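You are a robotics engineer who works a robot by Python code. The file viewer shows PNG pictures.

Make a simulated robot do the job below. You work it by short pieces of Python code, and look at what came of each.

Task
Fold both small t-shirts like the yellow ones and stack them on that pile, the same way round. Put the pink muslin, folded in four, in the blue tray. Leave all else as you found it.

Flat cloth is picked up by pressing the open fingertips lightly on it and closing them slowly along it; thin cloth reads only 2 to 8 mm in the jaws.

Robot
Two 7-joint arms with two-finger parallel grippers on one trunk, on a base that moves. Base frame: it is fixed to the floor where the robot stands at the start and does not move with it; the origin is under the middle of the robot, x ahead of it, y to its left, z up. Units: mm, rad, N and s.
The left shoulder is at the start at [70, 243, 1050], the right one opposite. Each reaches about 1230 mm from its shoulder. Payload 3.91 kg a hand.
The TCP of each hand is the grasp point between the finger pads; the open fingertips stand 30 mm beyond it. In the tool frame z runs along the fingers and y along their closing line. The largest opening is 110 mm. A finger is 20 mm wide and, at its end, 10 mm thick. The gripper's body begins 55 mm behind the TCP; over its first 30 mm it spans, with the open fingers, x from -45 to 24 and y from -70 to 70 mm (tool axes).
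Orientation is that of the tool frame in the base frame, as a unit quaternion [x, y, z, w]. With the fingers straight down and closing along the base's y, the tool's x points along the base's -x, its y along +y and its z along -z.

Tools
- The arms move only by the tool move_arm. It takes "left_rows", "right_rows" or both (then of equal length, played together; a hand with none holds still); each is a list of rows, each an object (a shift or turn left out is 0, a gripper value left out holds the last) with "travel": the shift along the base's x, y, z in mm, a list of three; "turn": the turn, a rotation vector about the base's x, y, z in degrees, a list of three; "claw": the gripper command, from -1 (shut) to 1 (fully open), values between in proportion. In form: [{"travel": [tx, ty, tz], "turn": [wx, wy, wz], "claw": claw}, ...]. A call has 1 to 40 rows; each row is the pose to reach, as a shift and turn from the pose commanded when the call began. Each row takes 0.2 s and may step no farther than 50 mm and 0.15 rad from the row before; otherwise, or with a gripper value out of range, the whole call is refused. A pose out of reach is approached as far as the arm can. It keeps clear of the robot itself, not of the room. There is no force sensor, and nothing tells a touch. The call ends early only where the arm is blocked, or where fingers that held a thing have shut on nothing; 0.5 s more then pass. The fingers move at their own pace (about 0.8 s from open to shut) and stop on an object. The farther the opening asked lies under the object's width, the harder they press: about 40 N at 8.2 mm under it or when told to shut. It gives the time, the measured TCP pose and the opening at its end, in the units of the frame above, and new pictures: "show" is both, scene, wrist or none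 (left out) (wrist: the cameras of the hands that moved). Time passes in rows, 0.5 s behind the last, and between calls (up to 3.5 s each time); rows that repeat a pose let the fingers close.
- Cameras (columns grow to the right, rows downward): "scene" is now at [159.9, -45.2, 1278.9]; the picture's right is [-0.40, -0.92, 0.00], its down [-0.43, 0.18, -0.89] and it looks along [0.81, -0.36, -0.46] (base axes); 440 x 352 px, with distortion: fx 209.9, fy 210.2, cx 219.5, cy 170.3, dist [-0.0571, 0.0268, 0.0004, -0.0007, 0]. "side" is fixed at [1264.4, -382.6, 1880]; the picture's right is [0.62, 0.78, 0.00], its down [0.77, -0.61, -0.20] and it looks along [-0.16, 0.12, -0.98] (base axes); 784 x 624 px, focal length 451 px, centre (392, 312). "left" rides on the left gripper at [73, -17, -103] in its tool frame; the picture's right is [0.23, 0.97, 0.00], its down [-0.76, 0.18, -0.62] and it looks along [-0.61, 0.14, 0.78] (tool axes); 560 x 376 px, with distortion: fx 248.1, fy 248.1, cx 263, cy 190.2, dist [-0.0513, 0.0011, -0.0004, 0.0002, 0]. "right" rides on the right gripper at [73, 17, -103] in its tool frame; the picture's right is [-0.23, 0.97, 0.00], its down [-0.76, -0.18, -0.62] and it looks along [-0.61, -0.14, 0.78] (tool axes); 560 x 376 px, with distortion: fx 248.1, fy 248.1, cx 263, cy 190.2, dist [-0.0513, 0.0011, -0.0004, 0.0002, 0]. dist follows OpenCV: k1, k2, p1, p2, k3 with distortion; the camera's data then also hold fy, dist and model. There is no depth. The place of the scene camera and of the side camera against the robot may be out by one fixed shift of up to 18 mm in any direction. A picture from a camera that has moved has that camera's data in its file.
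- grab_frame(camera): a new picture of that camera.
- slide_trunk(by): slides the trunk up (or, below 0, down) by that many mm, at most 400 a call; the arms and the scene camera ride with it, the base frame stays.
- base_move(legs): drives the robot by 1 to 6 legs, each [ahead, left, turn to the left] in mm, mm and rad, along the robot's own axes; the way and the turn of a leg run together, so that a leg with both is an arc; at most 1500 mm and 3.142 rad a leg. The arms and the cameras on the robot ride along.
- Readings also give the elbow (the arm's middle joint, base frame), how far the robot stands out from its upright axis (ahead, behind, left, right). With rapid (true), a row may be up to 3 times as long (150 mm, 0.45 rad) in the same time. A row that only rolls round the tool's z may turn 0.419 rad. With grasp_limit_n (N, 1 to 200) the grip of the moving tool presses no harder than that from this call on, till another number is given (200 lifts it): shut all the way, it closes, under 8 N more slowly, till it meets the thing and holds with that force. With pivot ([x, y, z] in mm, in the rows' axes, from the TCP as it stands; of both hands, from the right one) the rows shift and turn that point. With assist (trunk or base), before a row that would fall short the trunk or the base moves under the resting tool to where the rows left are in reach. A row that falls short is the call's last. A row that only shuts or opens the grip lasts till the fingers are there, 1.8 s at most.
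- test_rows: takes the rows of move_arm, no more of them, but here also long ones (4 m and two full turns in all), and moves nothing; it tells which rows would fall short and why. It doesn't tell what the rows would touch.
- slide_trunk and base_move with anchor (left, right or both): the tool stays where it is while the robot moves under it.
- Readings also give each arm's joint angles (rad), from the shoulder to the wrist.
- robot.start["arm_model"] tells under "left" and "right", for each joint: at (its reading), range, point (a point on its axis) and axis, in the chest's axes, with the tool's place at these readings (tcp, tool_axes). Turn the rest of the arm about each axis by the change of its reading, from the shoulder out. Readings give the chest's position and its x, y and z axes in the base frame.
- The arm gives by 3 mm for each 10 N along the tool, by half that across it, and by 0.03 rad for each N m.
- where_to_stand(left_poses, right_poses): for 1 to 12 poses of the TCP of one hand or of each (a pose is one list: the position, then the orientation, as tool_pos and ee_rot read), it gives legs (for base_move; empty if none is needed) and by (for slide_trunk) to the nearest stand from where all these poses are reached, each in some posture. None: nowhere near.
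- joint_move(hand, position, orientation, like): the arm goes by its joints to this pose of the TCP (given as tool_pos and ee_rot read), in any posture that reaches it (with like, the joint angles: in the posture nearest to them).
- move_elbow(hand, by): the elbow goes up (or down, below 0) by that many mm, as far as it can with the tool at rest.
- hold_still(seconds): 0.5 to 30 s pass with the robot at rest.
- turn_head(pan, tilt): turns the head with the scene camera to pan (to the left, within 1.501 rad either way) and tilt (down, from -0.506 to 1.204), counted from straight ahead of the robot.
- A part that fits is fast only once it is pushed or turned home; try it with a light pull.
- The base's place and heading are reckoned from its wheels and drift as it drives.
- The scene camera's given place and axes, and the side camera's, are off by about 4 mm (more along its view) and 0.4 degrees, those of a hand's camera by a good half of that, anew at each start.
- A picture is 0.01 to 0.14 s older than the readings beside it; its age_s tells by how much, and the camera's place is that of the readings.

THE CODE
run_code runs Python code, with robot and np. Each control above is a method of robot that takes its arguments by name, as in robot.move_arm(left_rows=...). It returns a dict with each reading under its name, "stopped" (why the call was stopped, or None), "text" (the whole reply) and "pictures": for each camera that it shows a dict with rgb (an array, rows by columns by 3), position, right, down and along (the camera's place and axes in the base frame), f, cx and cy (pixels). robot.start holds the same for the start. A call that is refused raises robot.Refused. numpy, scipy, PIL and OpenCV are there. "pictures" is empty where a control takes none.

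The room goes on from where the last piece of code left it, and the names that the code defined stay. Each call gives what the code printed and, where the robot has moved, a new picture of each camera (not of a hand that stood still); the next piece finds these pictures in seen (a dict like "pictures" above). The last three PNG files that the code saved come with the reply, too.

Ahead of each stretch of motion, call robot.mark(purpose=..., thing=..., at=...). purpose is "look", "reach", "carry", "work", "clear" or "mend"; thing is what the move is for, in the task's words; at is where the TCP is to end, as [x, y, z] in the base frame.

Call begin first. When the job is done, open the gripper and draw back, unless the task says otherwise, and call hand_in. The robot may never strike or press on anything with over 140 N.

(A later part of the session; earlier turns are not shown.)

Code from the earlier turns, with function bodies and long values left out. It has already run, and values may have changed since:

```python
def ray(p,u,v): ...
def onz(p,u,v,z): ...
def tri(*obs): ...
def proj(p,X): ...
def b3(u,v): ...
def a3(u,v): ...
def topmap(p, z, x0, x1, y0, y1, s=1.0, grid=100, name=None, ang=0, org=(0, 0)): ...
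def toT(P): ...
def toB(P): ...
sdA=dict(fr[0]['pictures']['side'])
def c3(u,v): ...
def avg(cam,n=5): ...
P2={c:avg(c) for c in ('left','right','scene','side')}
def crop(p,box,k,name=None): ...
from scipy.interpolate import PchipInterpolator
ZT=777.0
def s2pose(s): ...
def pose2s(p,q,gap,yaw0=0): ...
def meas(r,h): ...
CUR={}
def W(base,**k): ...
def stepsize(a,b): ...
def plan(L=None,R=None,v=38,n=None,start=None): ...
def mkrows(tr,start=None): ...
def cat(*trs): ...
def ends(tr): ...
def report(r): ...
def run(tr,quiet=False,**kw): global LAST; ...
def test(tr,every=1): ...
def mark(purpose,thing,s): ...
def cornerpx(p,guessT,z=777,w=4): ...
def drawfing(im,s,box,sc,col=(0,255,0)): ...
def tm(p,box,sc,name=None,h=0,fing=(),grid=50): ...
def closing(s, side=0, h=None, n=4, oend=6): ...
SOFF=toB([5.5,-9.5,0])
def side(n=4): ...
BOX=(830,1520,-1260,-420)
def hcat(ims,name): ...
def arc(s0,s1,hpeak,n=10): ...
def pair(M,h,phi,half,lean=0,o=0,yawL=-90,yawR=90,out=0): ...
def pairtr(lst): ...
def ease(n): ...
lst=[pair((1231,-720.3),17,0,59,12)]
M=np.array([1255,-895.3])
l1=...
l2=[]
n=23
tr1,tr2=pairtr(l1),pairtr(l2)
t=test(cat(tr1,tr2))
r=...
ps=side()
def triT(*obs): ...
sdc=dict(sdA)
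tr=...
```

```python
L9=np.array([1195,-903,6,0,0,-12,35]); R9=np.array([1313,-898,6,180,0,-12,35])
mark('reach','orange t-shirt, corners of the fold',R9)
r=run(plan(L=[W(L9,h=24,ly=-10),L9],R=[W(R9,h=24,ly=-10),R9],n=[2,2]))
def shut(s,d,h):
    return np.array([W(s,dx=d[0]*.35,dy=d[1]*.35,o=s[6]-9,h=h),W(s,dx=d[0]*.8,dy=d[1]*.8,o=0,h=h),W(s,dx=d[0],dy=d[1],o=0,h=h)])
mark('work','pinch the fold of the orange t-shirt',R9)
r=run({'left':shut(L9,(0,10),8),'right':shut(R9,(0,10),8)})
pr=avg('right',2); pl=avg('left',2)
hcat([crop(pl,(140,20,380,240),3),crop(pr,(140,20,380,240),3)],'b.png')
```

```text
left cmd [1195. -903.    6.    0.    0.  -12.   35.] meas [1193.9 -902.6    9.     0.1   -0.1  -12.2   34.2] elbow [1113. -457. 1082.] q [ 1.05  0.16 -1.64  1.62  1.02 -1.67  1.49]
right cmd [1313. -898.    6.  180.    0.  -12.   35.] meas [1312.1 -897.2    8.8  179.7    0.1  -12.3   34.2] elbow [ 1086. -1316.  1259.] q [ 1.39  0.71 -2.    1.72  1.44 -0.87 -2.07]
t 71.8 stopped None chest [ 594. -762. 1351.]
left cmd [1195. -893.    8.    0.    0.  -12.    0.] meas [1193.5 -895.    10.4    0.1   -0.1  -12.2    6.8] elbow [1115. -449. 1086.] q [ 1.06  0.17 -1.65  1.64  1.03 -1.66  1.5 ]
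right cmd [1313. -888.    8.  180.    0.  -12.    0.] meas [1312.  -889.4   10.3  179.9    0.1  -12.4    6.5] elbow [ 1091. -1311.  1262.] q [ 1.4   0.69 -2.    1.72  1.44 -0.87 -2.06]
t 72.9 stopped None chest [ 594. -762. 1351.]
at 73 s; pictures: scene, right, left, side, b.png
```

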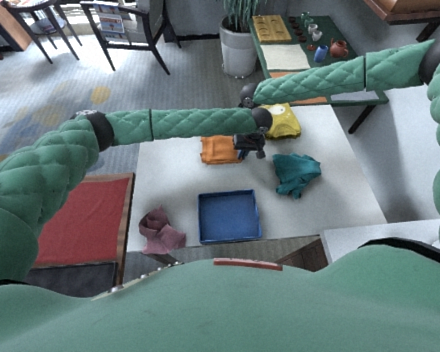

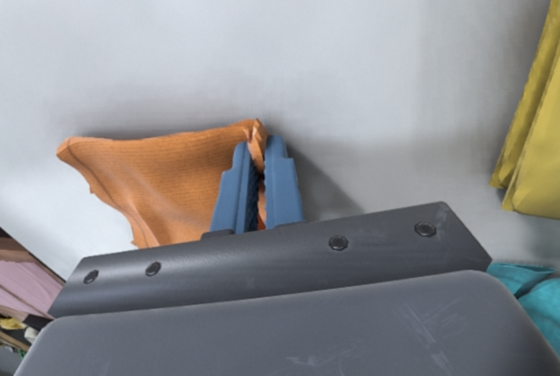

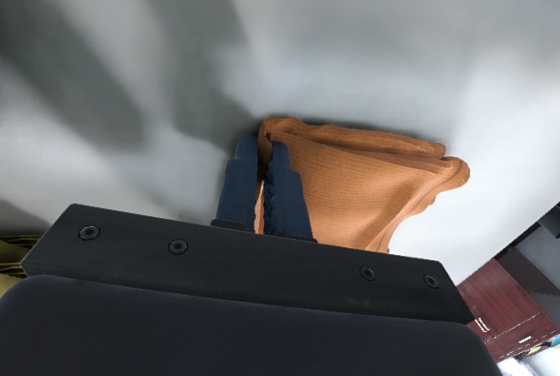

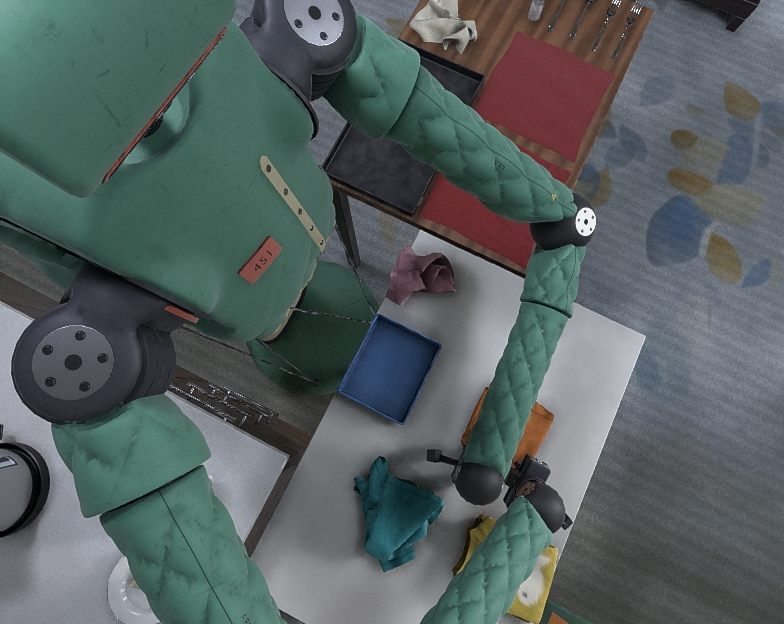

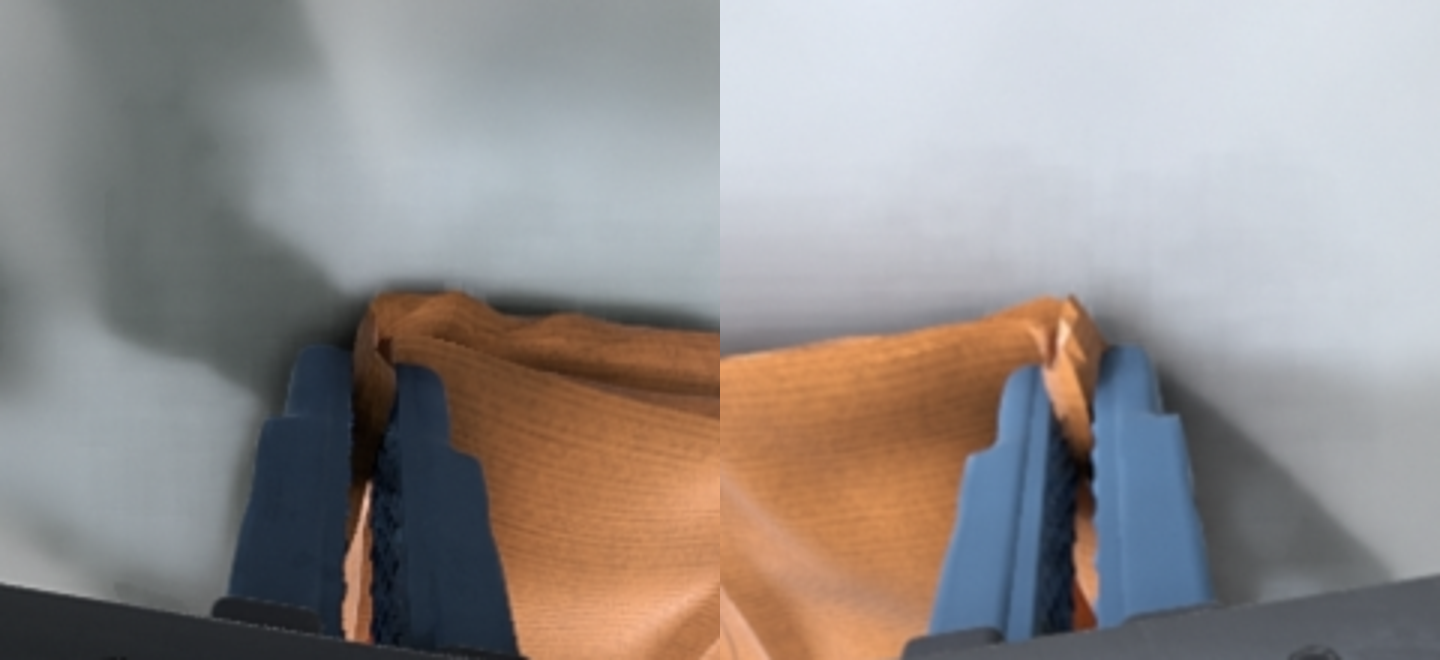

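```python
def pairpath(keys,ns,**kw):
    # keys: [x,y,h,phi,half,lean,o]
    K=np.array(keys,float); t=np.r_[0,np.cumsum(ns)]; P=PchipInterpolator(t,K)(np.arange(1,t[-1]+1))
    return pairtr([pair(p[:2],p[2],p[3],p[4],p[5],p[6],**kw) for p in P])
tr=pairpath([[1254,-890.5,8,92.4,59,-12,0],[1254,-872,80,92,59,-8,0],[1254,-835,200,88,59.5,0,0],[1258,-900,255,62,59.5,0,0],[1262,-1100,245,4.5,59.5,0,0]],[3,4,5,11])
t=test(tr)
if 'every row' in t['text']:
    mark('carry','folded orange t-shirt to the pile',tr['right'][-1]); r=run(tr)
ps=side(); tm(ps,BOX,1.5,'a.png')
crop(avg('scene'),(200,40,360,220),6,'b.png')
```

```text
23 rows: every row is in reach
left cmd [ 1257.3 -1040.7   245.    -85.5     0.      0.      0. ] meas [ 1256.7 -1040.3   244.5   -85.3    -0.3    -0.      6.1] elbow [1176. -538. 1233.] q [ 1.35  0.   -1.51  1.54  1.34 -1.62  0.02]
right cmd [ 1266.7 -1159.3   245.     94.5     0.      0.      0. ] meas [ 1265.8 -1158.8   244.5    94.7    -0.1    -0.1     6.5] elbow [  901. -1482.  1386.] q [ 1.8   1.18 -2.04  2.    1.53 -1.29 -0.82]
t 78.1 stopped None chest [ 595. -765. 1348.]
at 79 s; pictures: scene, right, left, side, a.png, b.png
```

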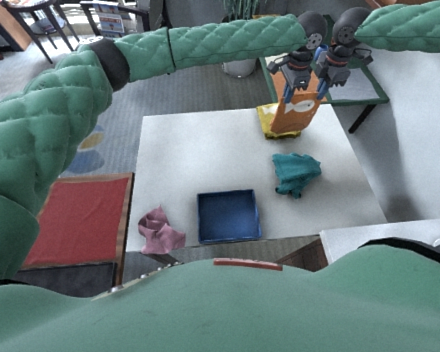

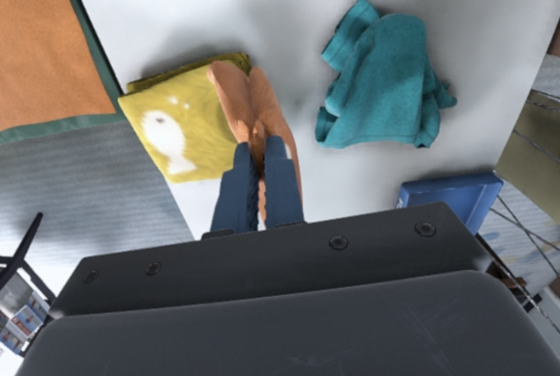

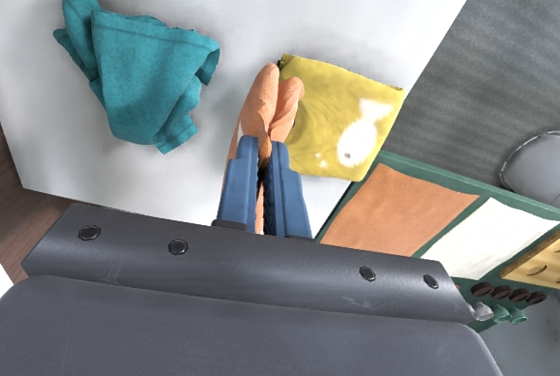

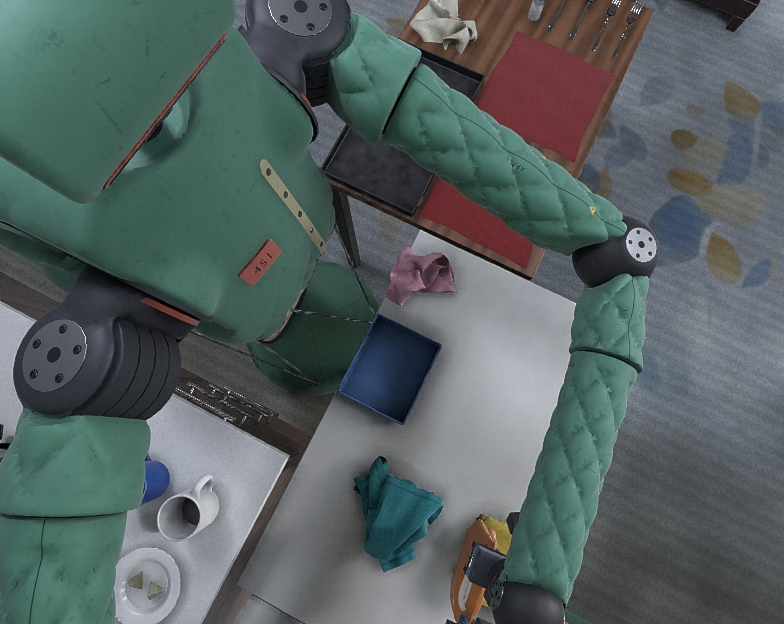

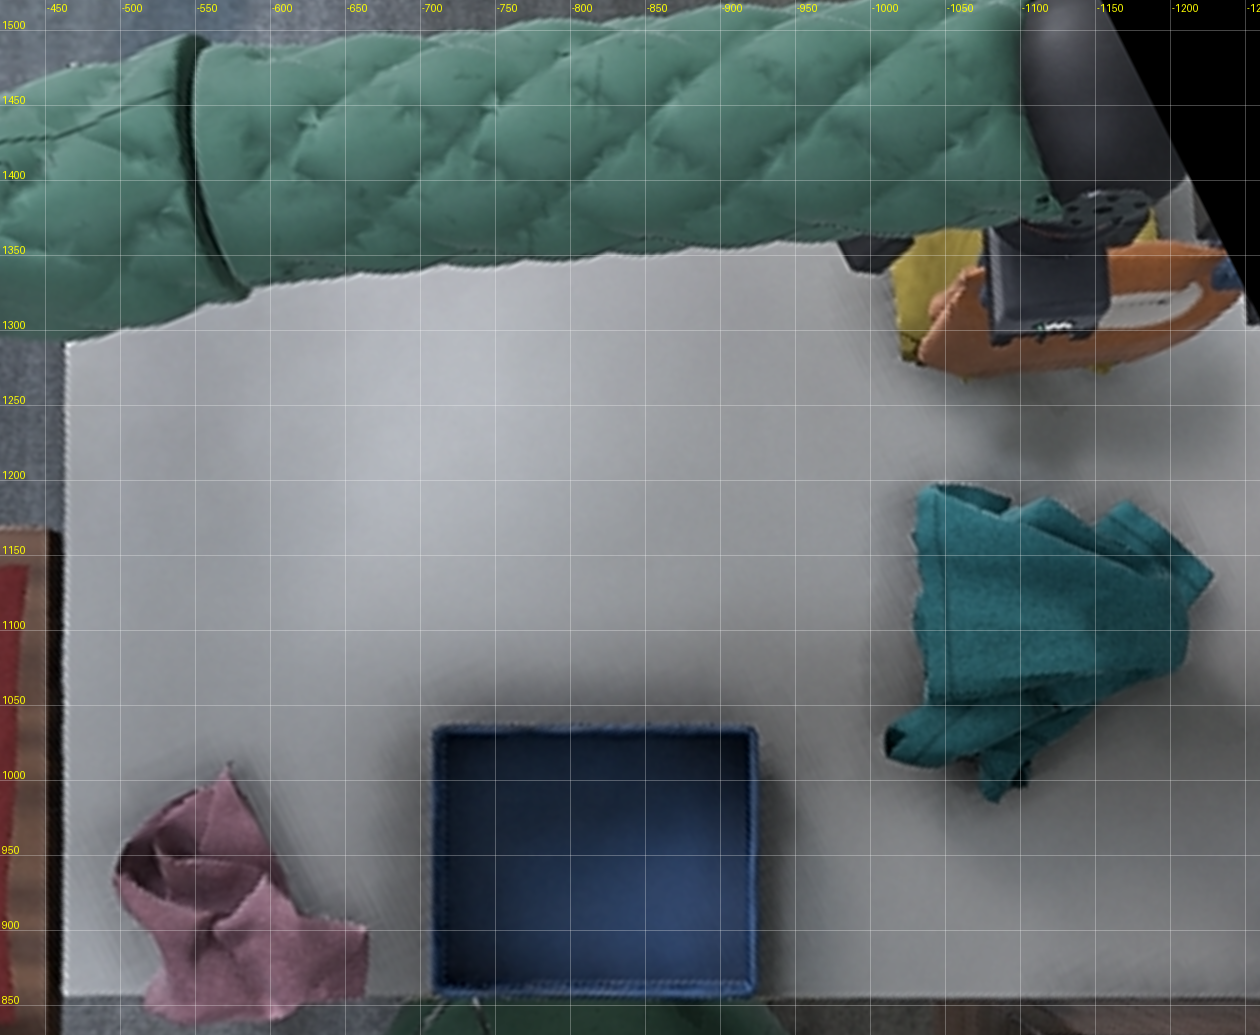

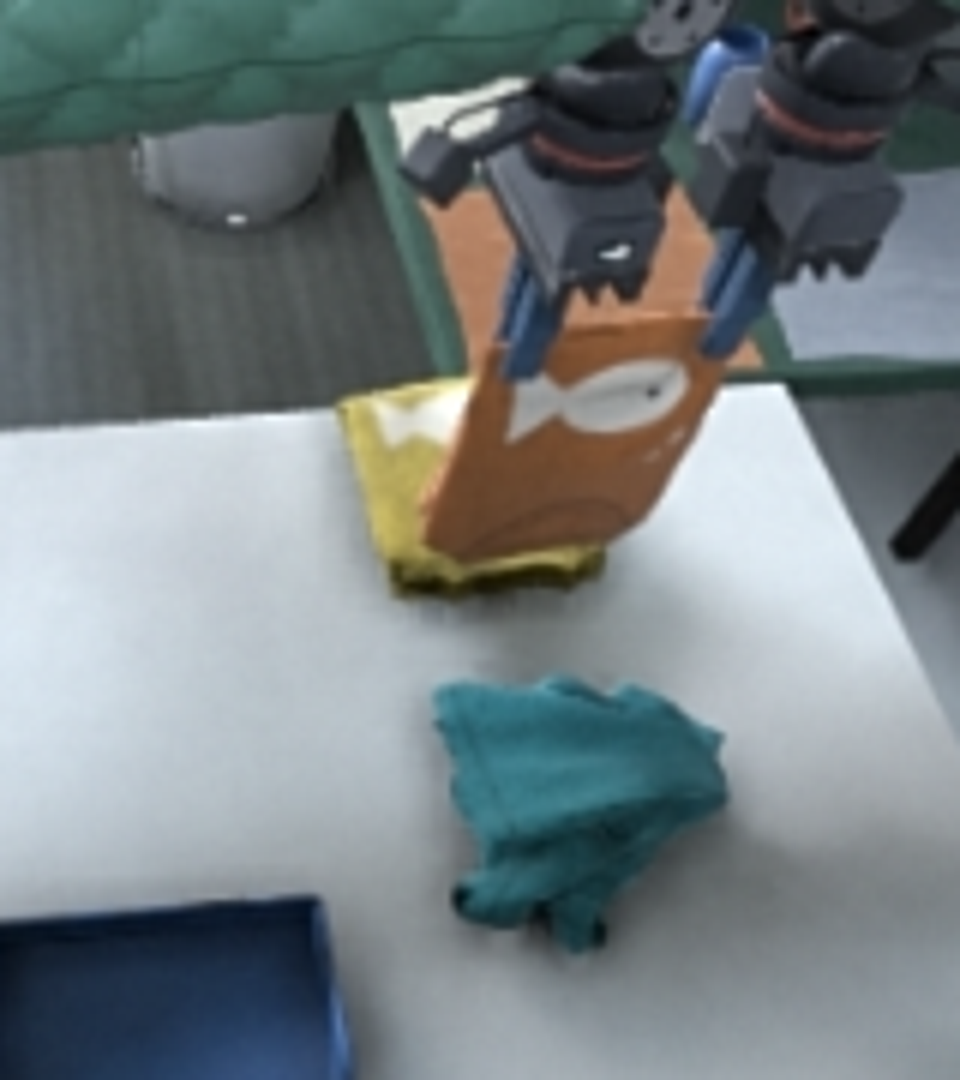

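```python
pl=avg('left',2); pr=avg('right',2)
P4={'left':pl,'right':pr}
hcat([tm(pl,(1200,1510,-1230,-970),2.6,h=42,grid=20),tm(pr,(1200,1510,-1230,-970),2.6,h=42,grid=20)],'a.png')
hcat([crop(pl,(200,30,420,230),3),crop(pr,(100,30,320,230),3)],'b.png')
print(toT(pl['position']),toT(pr['position']))
```

```text
[1233.49 -970.09 1154.6 ] [ 1254.18 -1234.5   1153.2 ]
at 79 s; pictures: a.png, b.png
```

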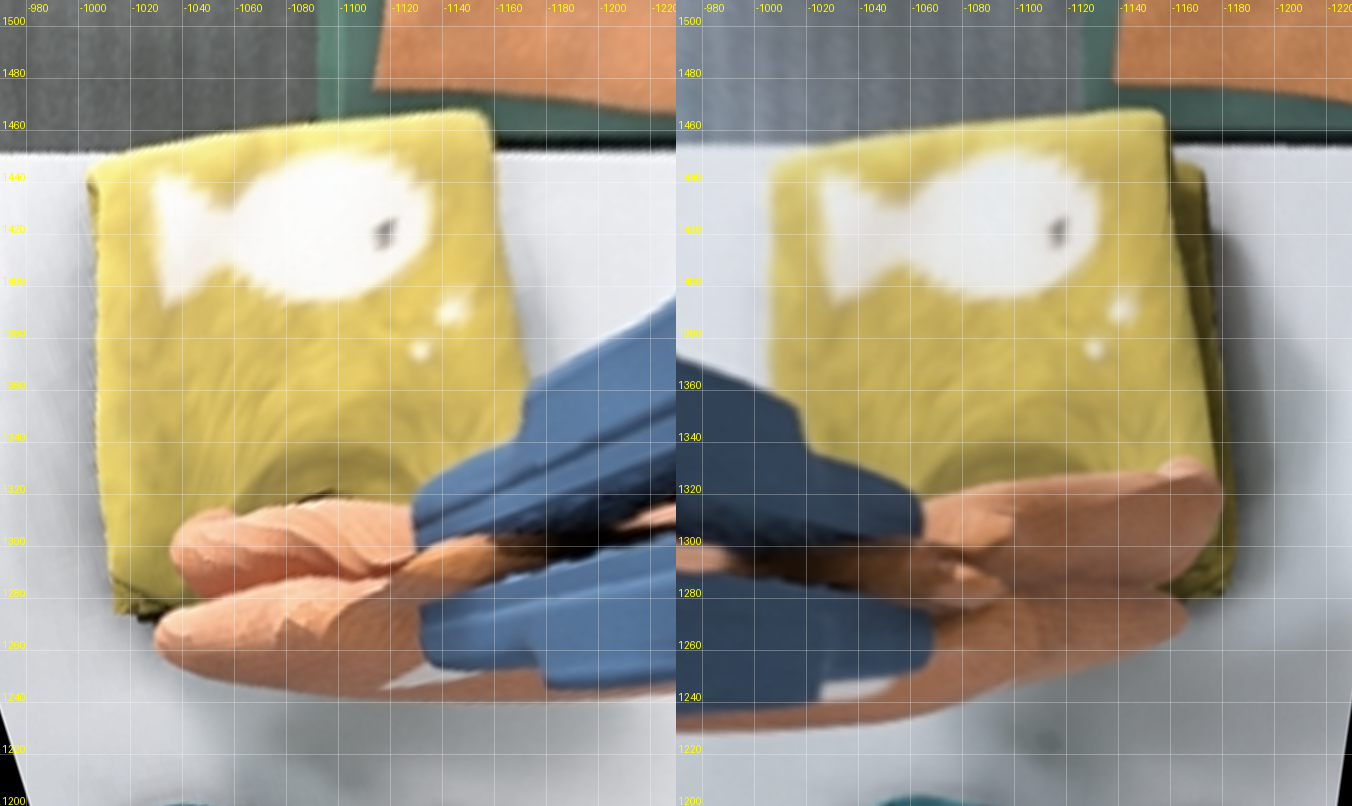

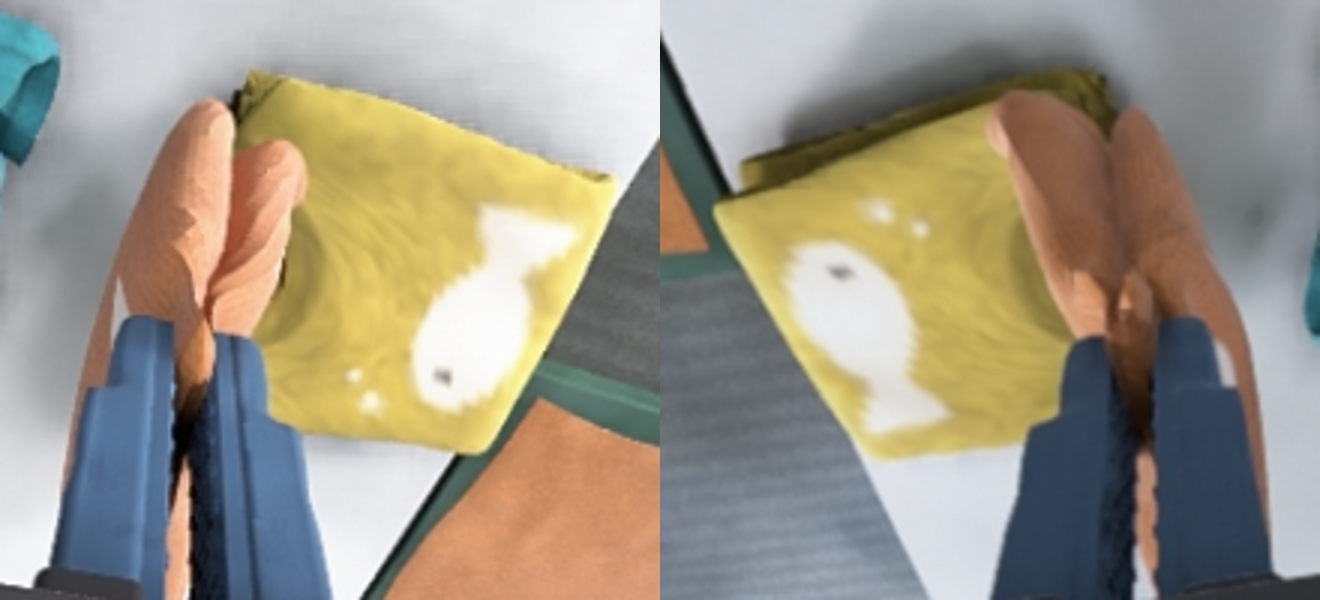

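```python
def yl(x): return -1089.5+(x-1365)*0.0787
keys=[[1262,-1100,245,4.5,59.5,0,0]]+[[x,yl(x),h,4.5,59.5,ln,0] for x,h,ln in [(1226,222,0),(1232,204,0),(1300,200,3),(1352,180,7),(1402,134,11),(1433,86,14),(1443,62,15)]]
tr=pairpath(keys,[2,2,3,2,3,2,2])
t=test(tr)
if 'every row' in t['text']:
    mark('carry','lay the orange t-shirt on the pile',tr['right'][-1]); r=run(tr)
pl=avg('left',2); pr=avg('right',2)
ps=side(); tm(ps,(1200,1510,-1230,-970),3,'a.png',h=55,grid=20)
hcat([tm(pl,(1200,1510,-1230,-970),2.6,h=55,grid=20),tm(pr,(1200,1510,-1230,-970),2.6,h=55,grid=20)],'b.png')
```

```text
16 rows: every row is in reach
left cmd [ 1438.3 -1024.     62.    -85.5    15.      1.2     0. ] meas [ 1436.8 -1023.9    61.6   -85.6    14.8     1.      6.1] elbow [1134. -670. 1173.] q [ 1.21 -0.24 -1.5   0.61  1.44 -1.52 -0.66]
right cmd [ 1447.7 -1142.7    62.     94.5    15.      1.2     0. ] meas [ 1447.4 -1142.3    61.4    94.7    14.7     0.8     6.5] elbow [ 1090. -1321.  1299.] q [ 1.48  0.72 -2.02  1.23  1.79 -1.3  -1.17]
t 83.0 stopped None chest [ 598. -765. 1351.]
at 83 s; pictures: scene, right, left, side, a.png, b.png
```

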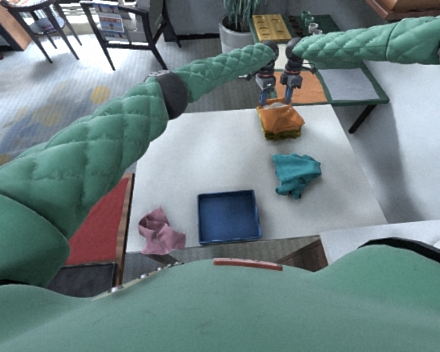

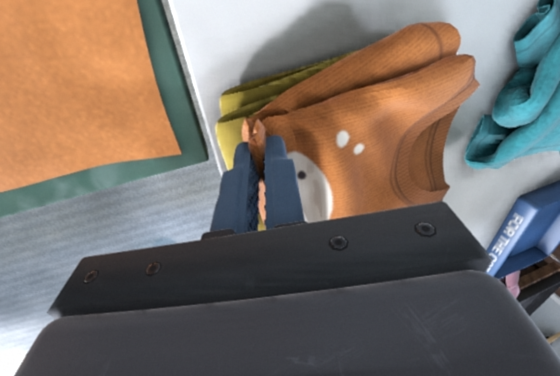

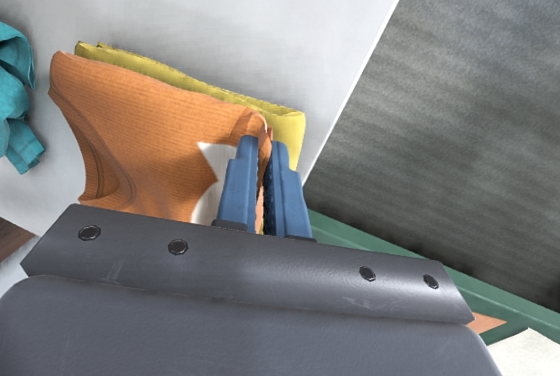

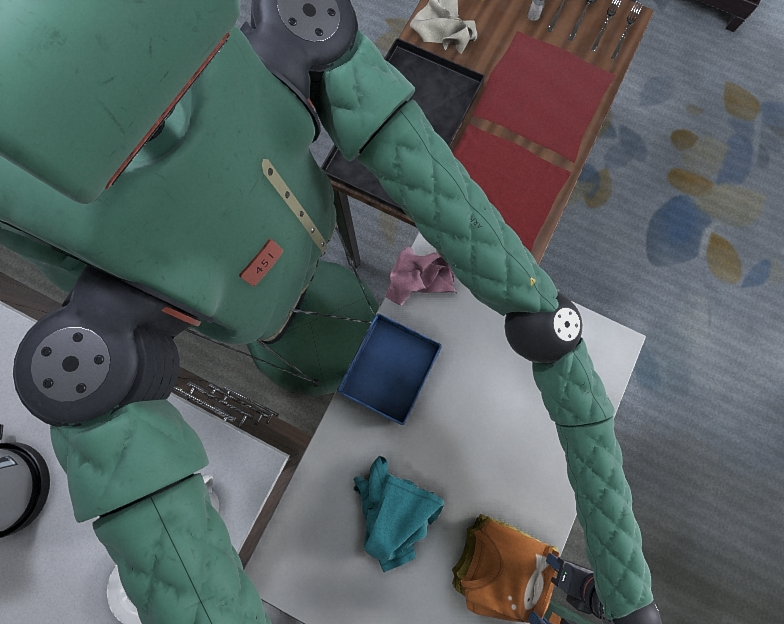

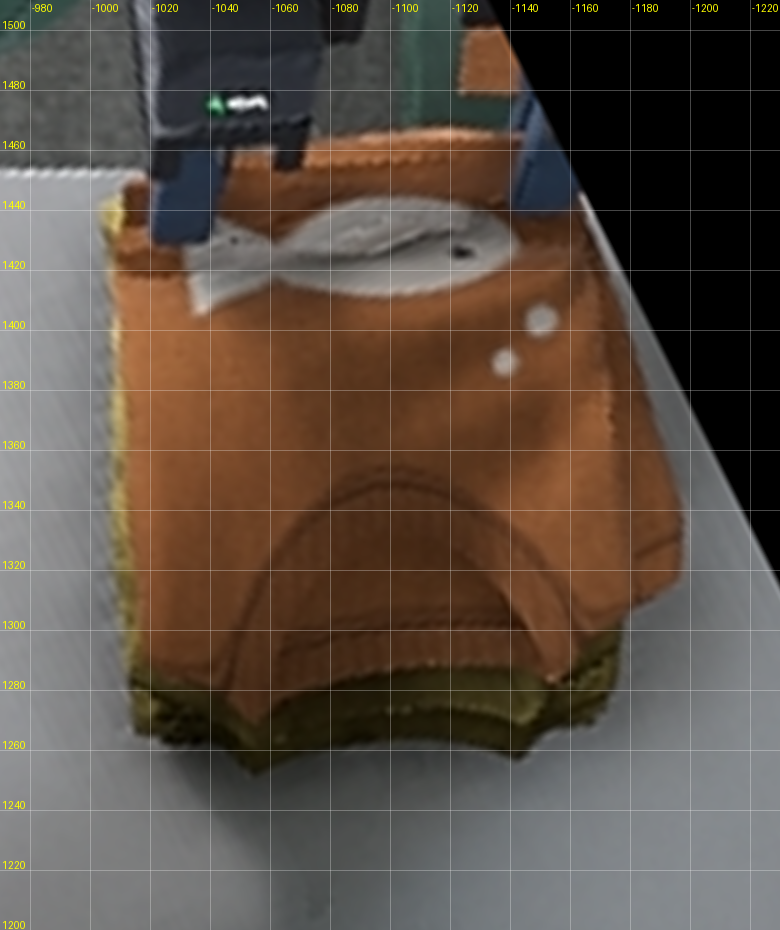

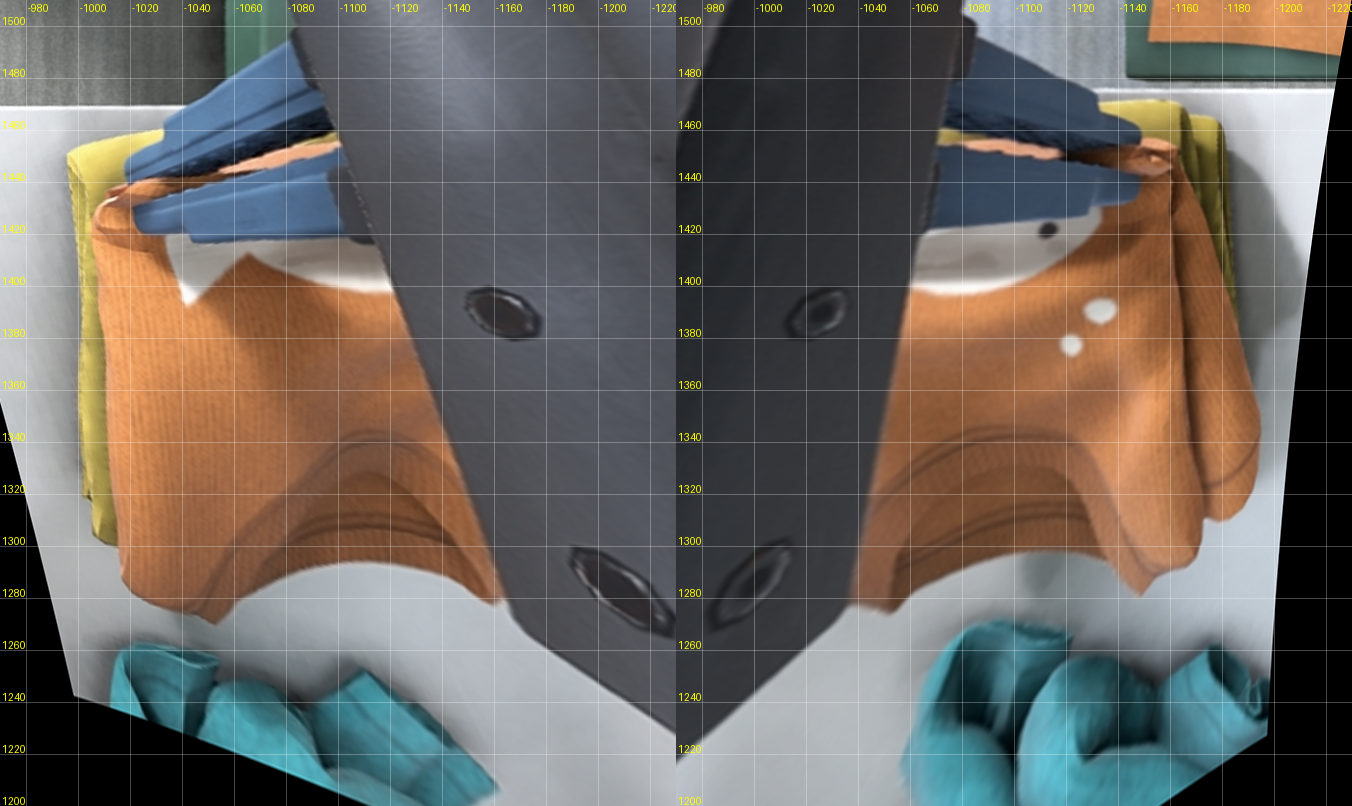

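```python
P5={'left':pl,'right':pr}
TB=(960,1230,-1260,-980)
hcat([tm(P4['left'],TB,2.8,h=25,grid=20),tm(P4['right'],TB,2.8,h=25,grid=20)],'a.png')
hcat([crop(P4['left'],(40,0,240,180),4),crop(P4['right'],(300,0,480,180),4)],'b.png')
hcat([tm(side(8),TB,3.2,h=25,grid=20),crop(pr,(440,0,560,190),4),crop(pl,(0,0,70,190),4)],'c.png')
```

```text
at 87 s; pictures: a.png, b.png, c.png
```

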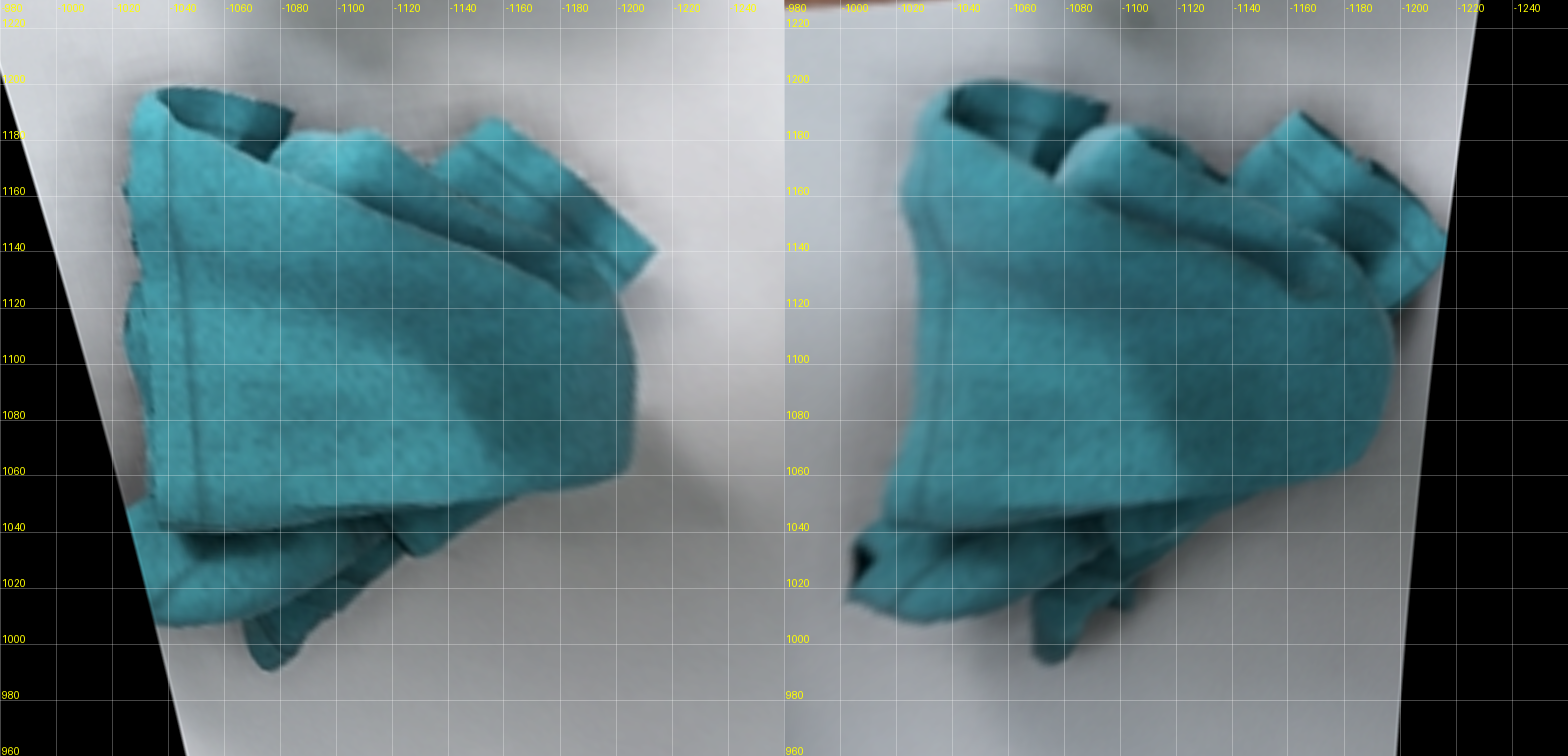

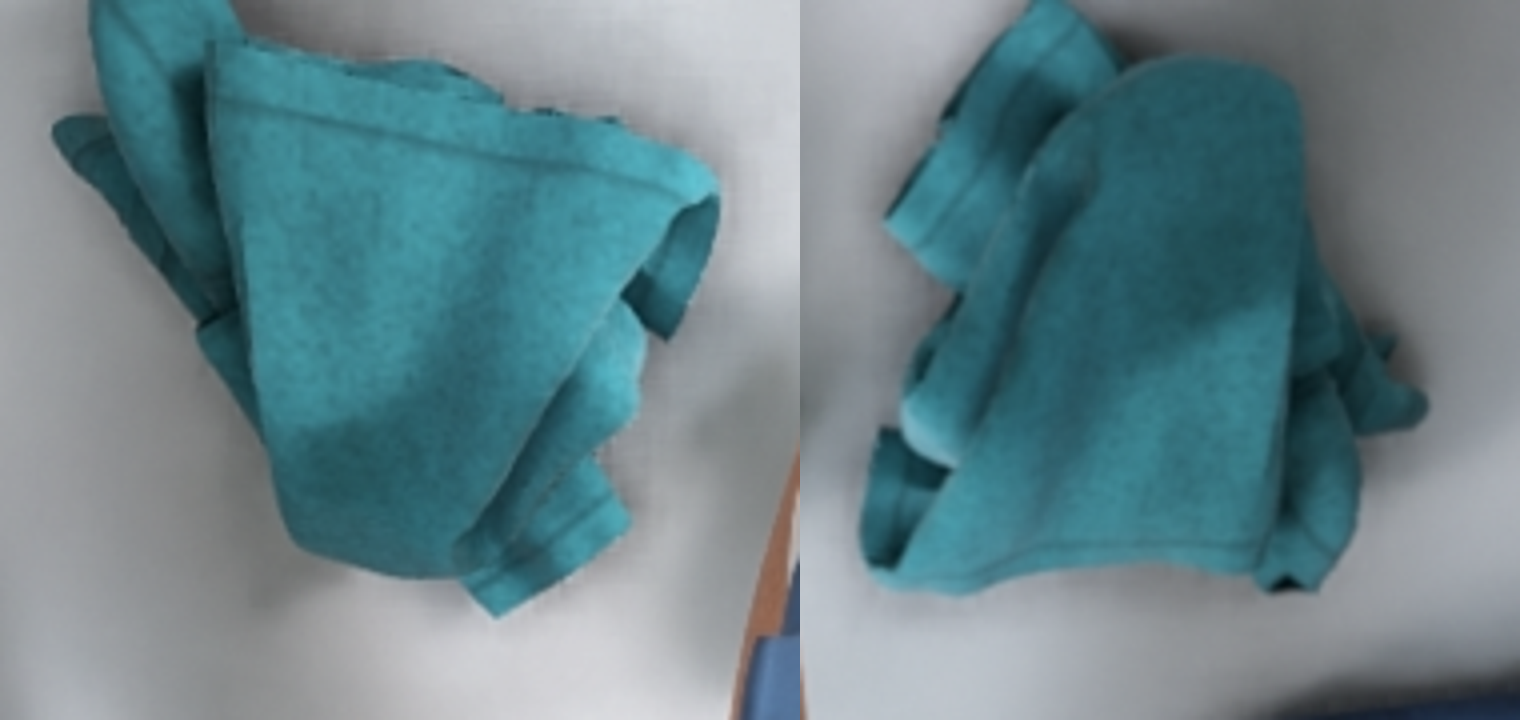

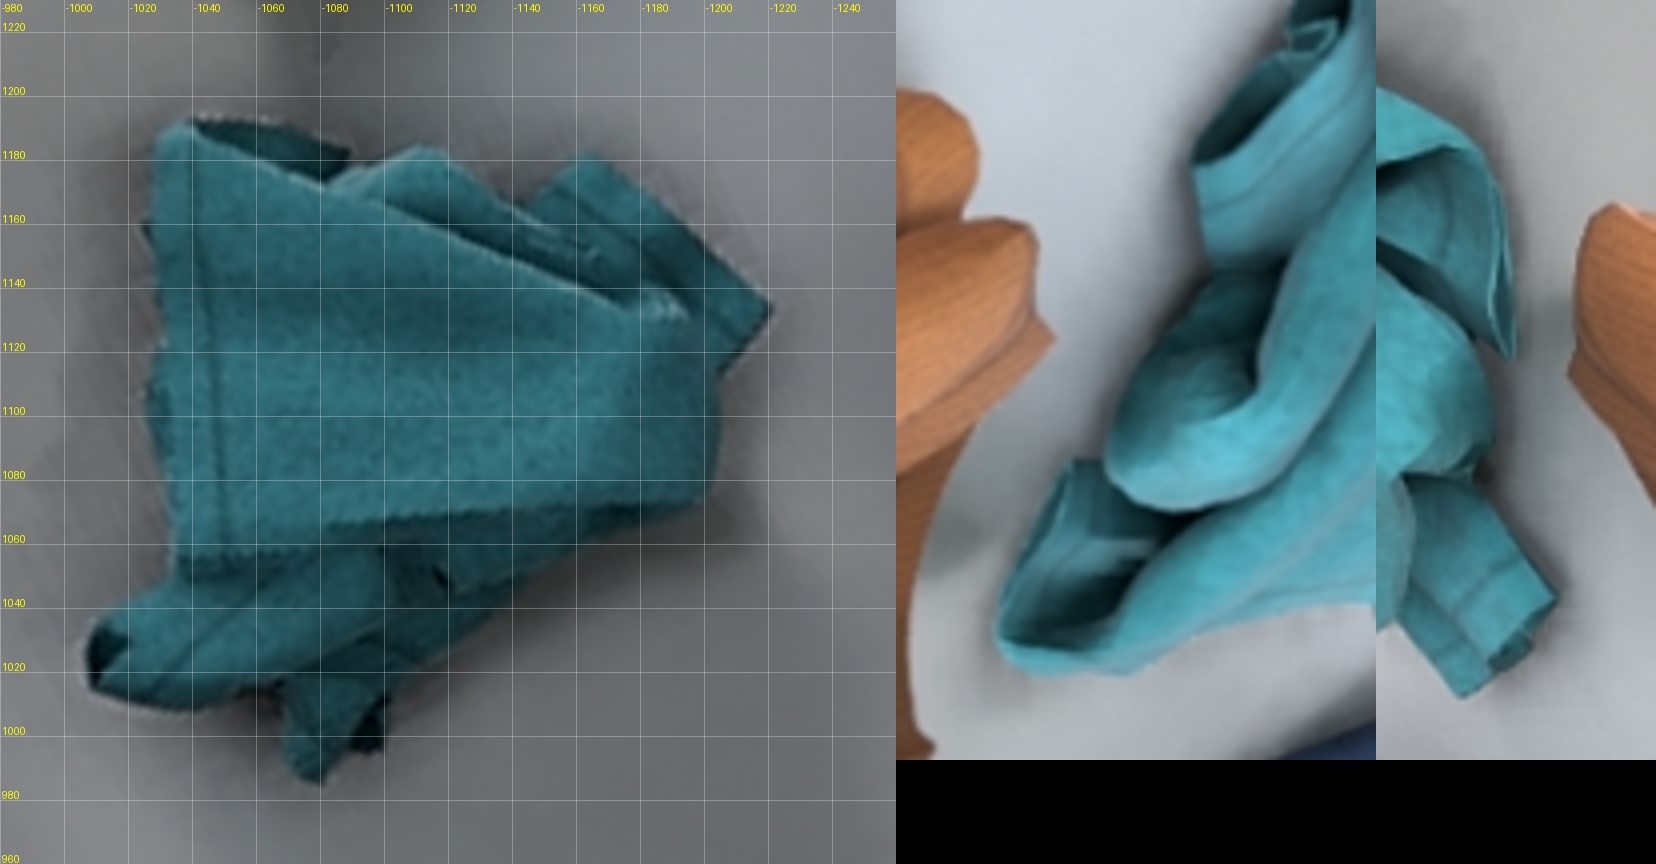

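```python
ps=side(8); PS5=ps
def tri2(*obs):
    X,e=tri(*obs); X=toT(X); X[2]-=ZT; return X.round(1),e
def mp(p,x,y,h): return (p,*proj(p,toB([x,y,ZT+h]))[0][0])
def cp(p,box,k,u,v,x0=0): return (p,box[0]+(u-x0+.5)/k-.5,box[1]+(v+.5)/k-.5)
l4,r4=P4['left'],P4['right']
print('A',tri2(mp(l4,1042,-1036,25),mp(r4,1043,-1015,25),mp(ps,1056,-1034,25)))
print('A stitch',tri2(mp(l4,1041,-1051,25),mp(r4,1042,-1029,25),mp(ps,1056,-1050,25)))
print('B',tri2(mp(l4,1190,-1085,25),mp(r4,1193,-1096,25),mp(ps,1183,-1089,25),cp(P5['left'],(0,0,70,190),4,1514,358,1376),cp(P5['right'],(440,0,560,190),4,1071,459,896)))
print('loop',tri2(mp(l4,1197,-1036,25),mp(r4,1194,-1038,25),mp(ps,1191,-1039,25)))
print('cuff1',tri2(mp(l4,1188,-1155,25),mp(r4,1190,-1164,25),mp(ps,1182,-1161,25)))
print('cuff2',tri2(mp(l4,1140,-1215,25),mp(r4,1144,-1217,25),mp(ps,1134,-1222,25)))
print('tip',tri2(mp(l4,991,-1076,25),mp(r4,993,-1075,25),mp(ps,986,-1079,25)))
print('tube',tri2(mp(r4,1016,-1002,25),mp(ps,1014,-1008,25)))
# older views
hcat([crop(P2['right'],(195,0,315,90),6),crop(avg('scene'),(260,140,335,210),8)],'a.png')
hcat([crop(P5['left'],(0,0,90,110),7),crop(P5['right'],(450,80,560,190),7)],'b.png')
```

```text
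A (array([ 1055.6, -1030.7,    48.9]), [1.0, 1.8, 1.1])
A stitch (array([ 1055.7, -1045. ,    50.8]), [0.5, 2.1, 1.7])
B (array([ 1188.5, -1090.2,     5.2]), [1.5, 2.3, 3.1, 0.4, 2.7])
loop (array([ 1194. , -1037.6,    21.8]), [2.9, 1.2, 3.0])
cuff1 (array([ 1186. , -1162.7,    11.1]), [0.4, 2.1, 2.4])
cuff2 (array([ 1138. , -1220.4,    17.1]), [0.1, 5.1, 5.0])
tip (array([  988.6, -1076.6,    22.3]), [0.5, 3.7, 3.8])
tube (array([ 1016. , -1005.8,    28.1]), [2.8, 2.8])
at 88 s; pictures: a.png, b.png
```

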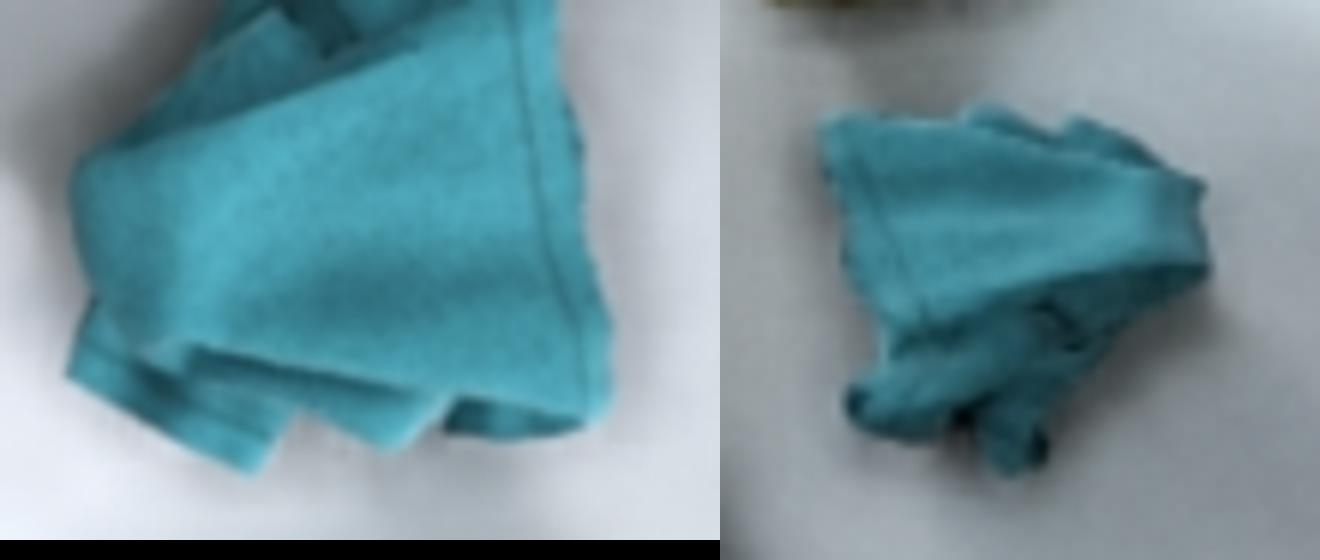

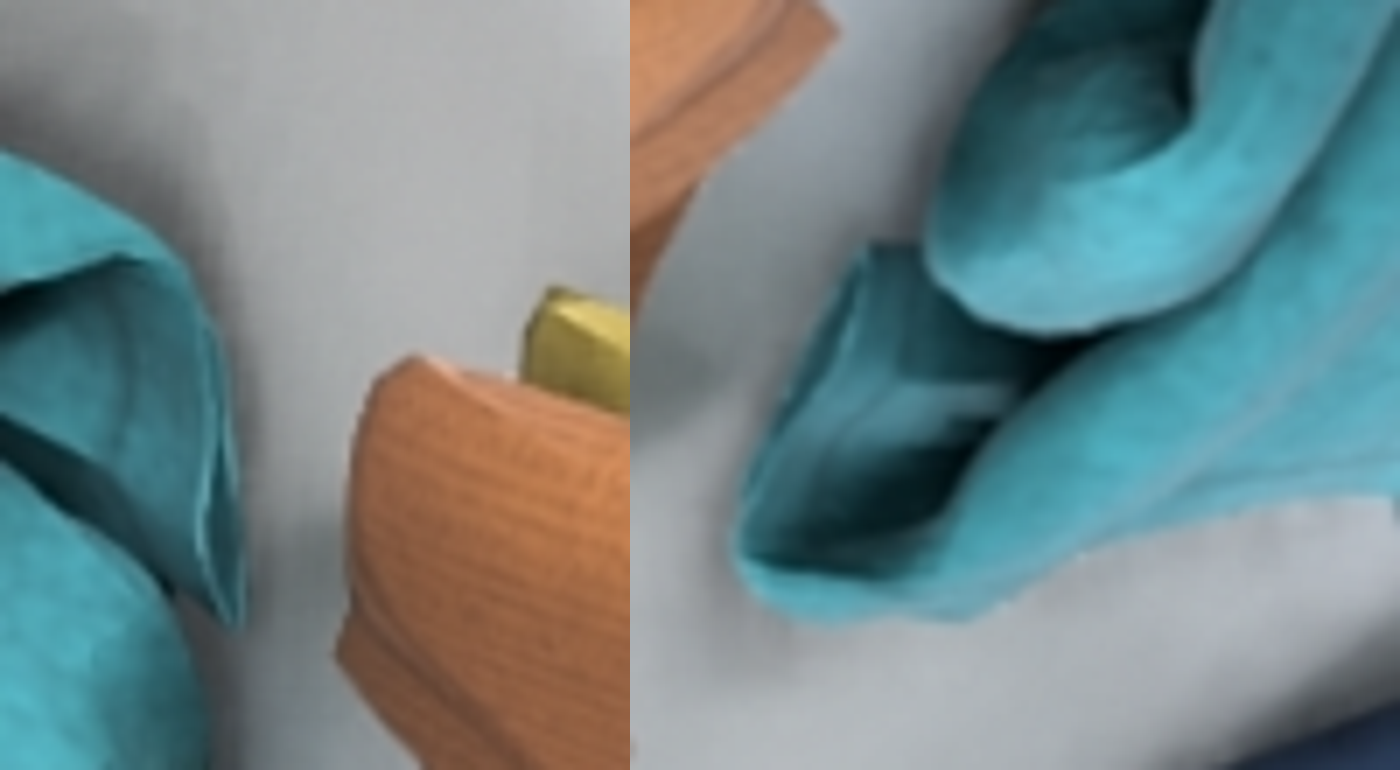

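```python
x0=1443
tr1=pairpath([[x0,yl(x0),62,4.5,59.5,15,0],[x0+4,yl(x0+4)+1,62,4.5,59.5,12,16],[x0+14,yl(x0+14)+2,63,4.5,59.5,7,30],[x0+34,yl(x0+34)+2,69,4.5,59.5,0,32],[x0+40,yl(x0+40)+2,105,4.5,59.5,-5,32]],[1,2,2,2])
LA=np.array([1069,-990,62,0,0,58,24]); RB=np.array([1215,-1140,170,90,0,0,40])
tr2=plan(L=[[1400,-960,150,-65,-3,10,30],[1170,-940,140,-20,0,42,24],LA],R=[[1420,-1150,170,92,-3,0,36],[1290,-1150,180,90,0,0,40],RB],start=ends(tr1),v=42)
t=test(cat(tr1,tr2))
if 'every row' in t['text']:
    mark('clear','orange t-shirt on the pile',tr1['right'][-1]); run(tr1,quiet=True)
    mark('reach','teal t-shirt, hem corner',LA); r=run(tr2)
    ps=side(); tm(ps,(960,1510,-1260,-940),2.2,'a.png',h=50,grid=20)
    pl=avg('left',2); pr=avg('right',2)
    hcat([crop(pl,(100,0,420,240),3)],'b.png'); crop(pr,(60,0,460,240),3,'c.png')
```

```text
24 rows: every row is in reach
left cmd [1069. -990.   62.    0.    0.   58.   24.] meas [1067.1 -990.1   61.6   -0.2    0.1   58.    23.8] elbow [ 921. -321.  926.] q [ 0.56  0.42 -1.3   1.97  0.96 -0.72  1.2 ]
right cmd [ 1215. -1140.   170.    90.     0.     0.    40.] meas [ 1213.2 -1140.1   171.     90.2    -0.3    -0.3    38.5] elbow [  899. -1485.  1367.] q [ 1.72  1.19 -2.12  2.08  1.4  -1.18 -0.64]
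t 94.4 stopped None chest [ 591. -763. 1352.]
at 94 s; pictures: scene, right, left, side, a.png, b.png, c.png
```

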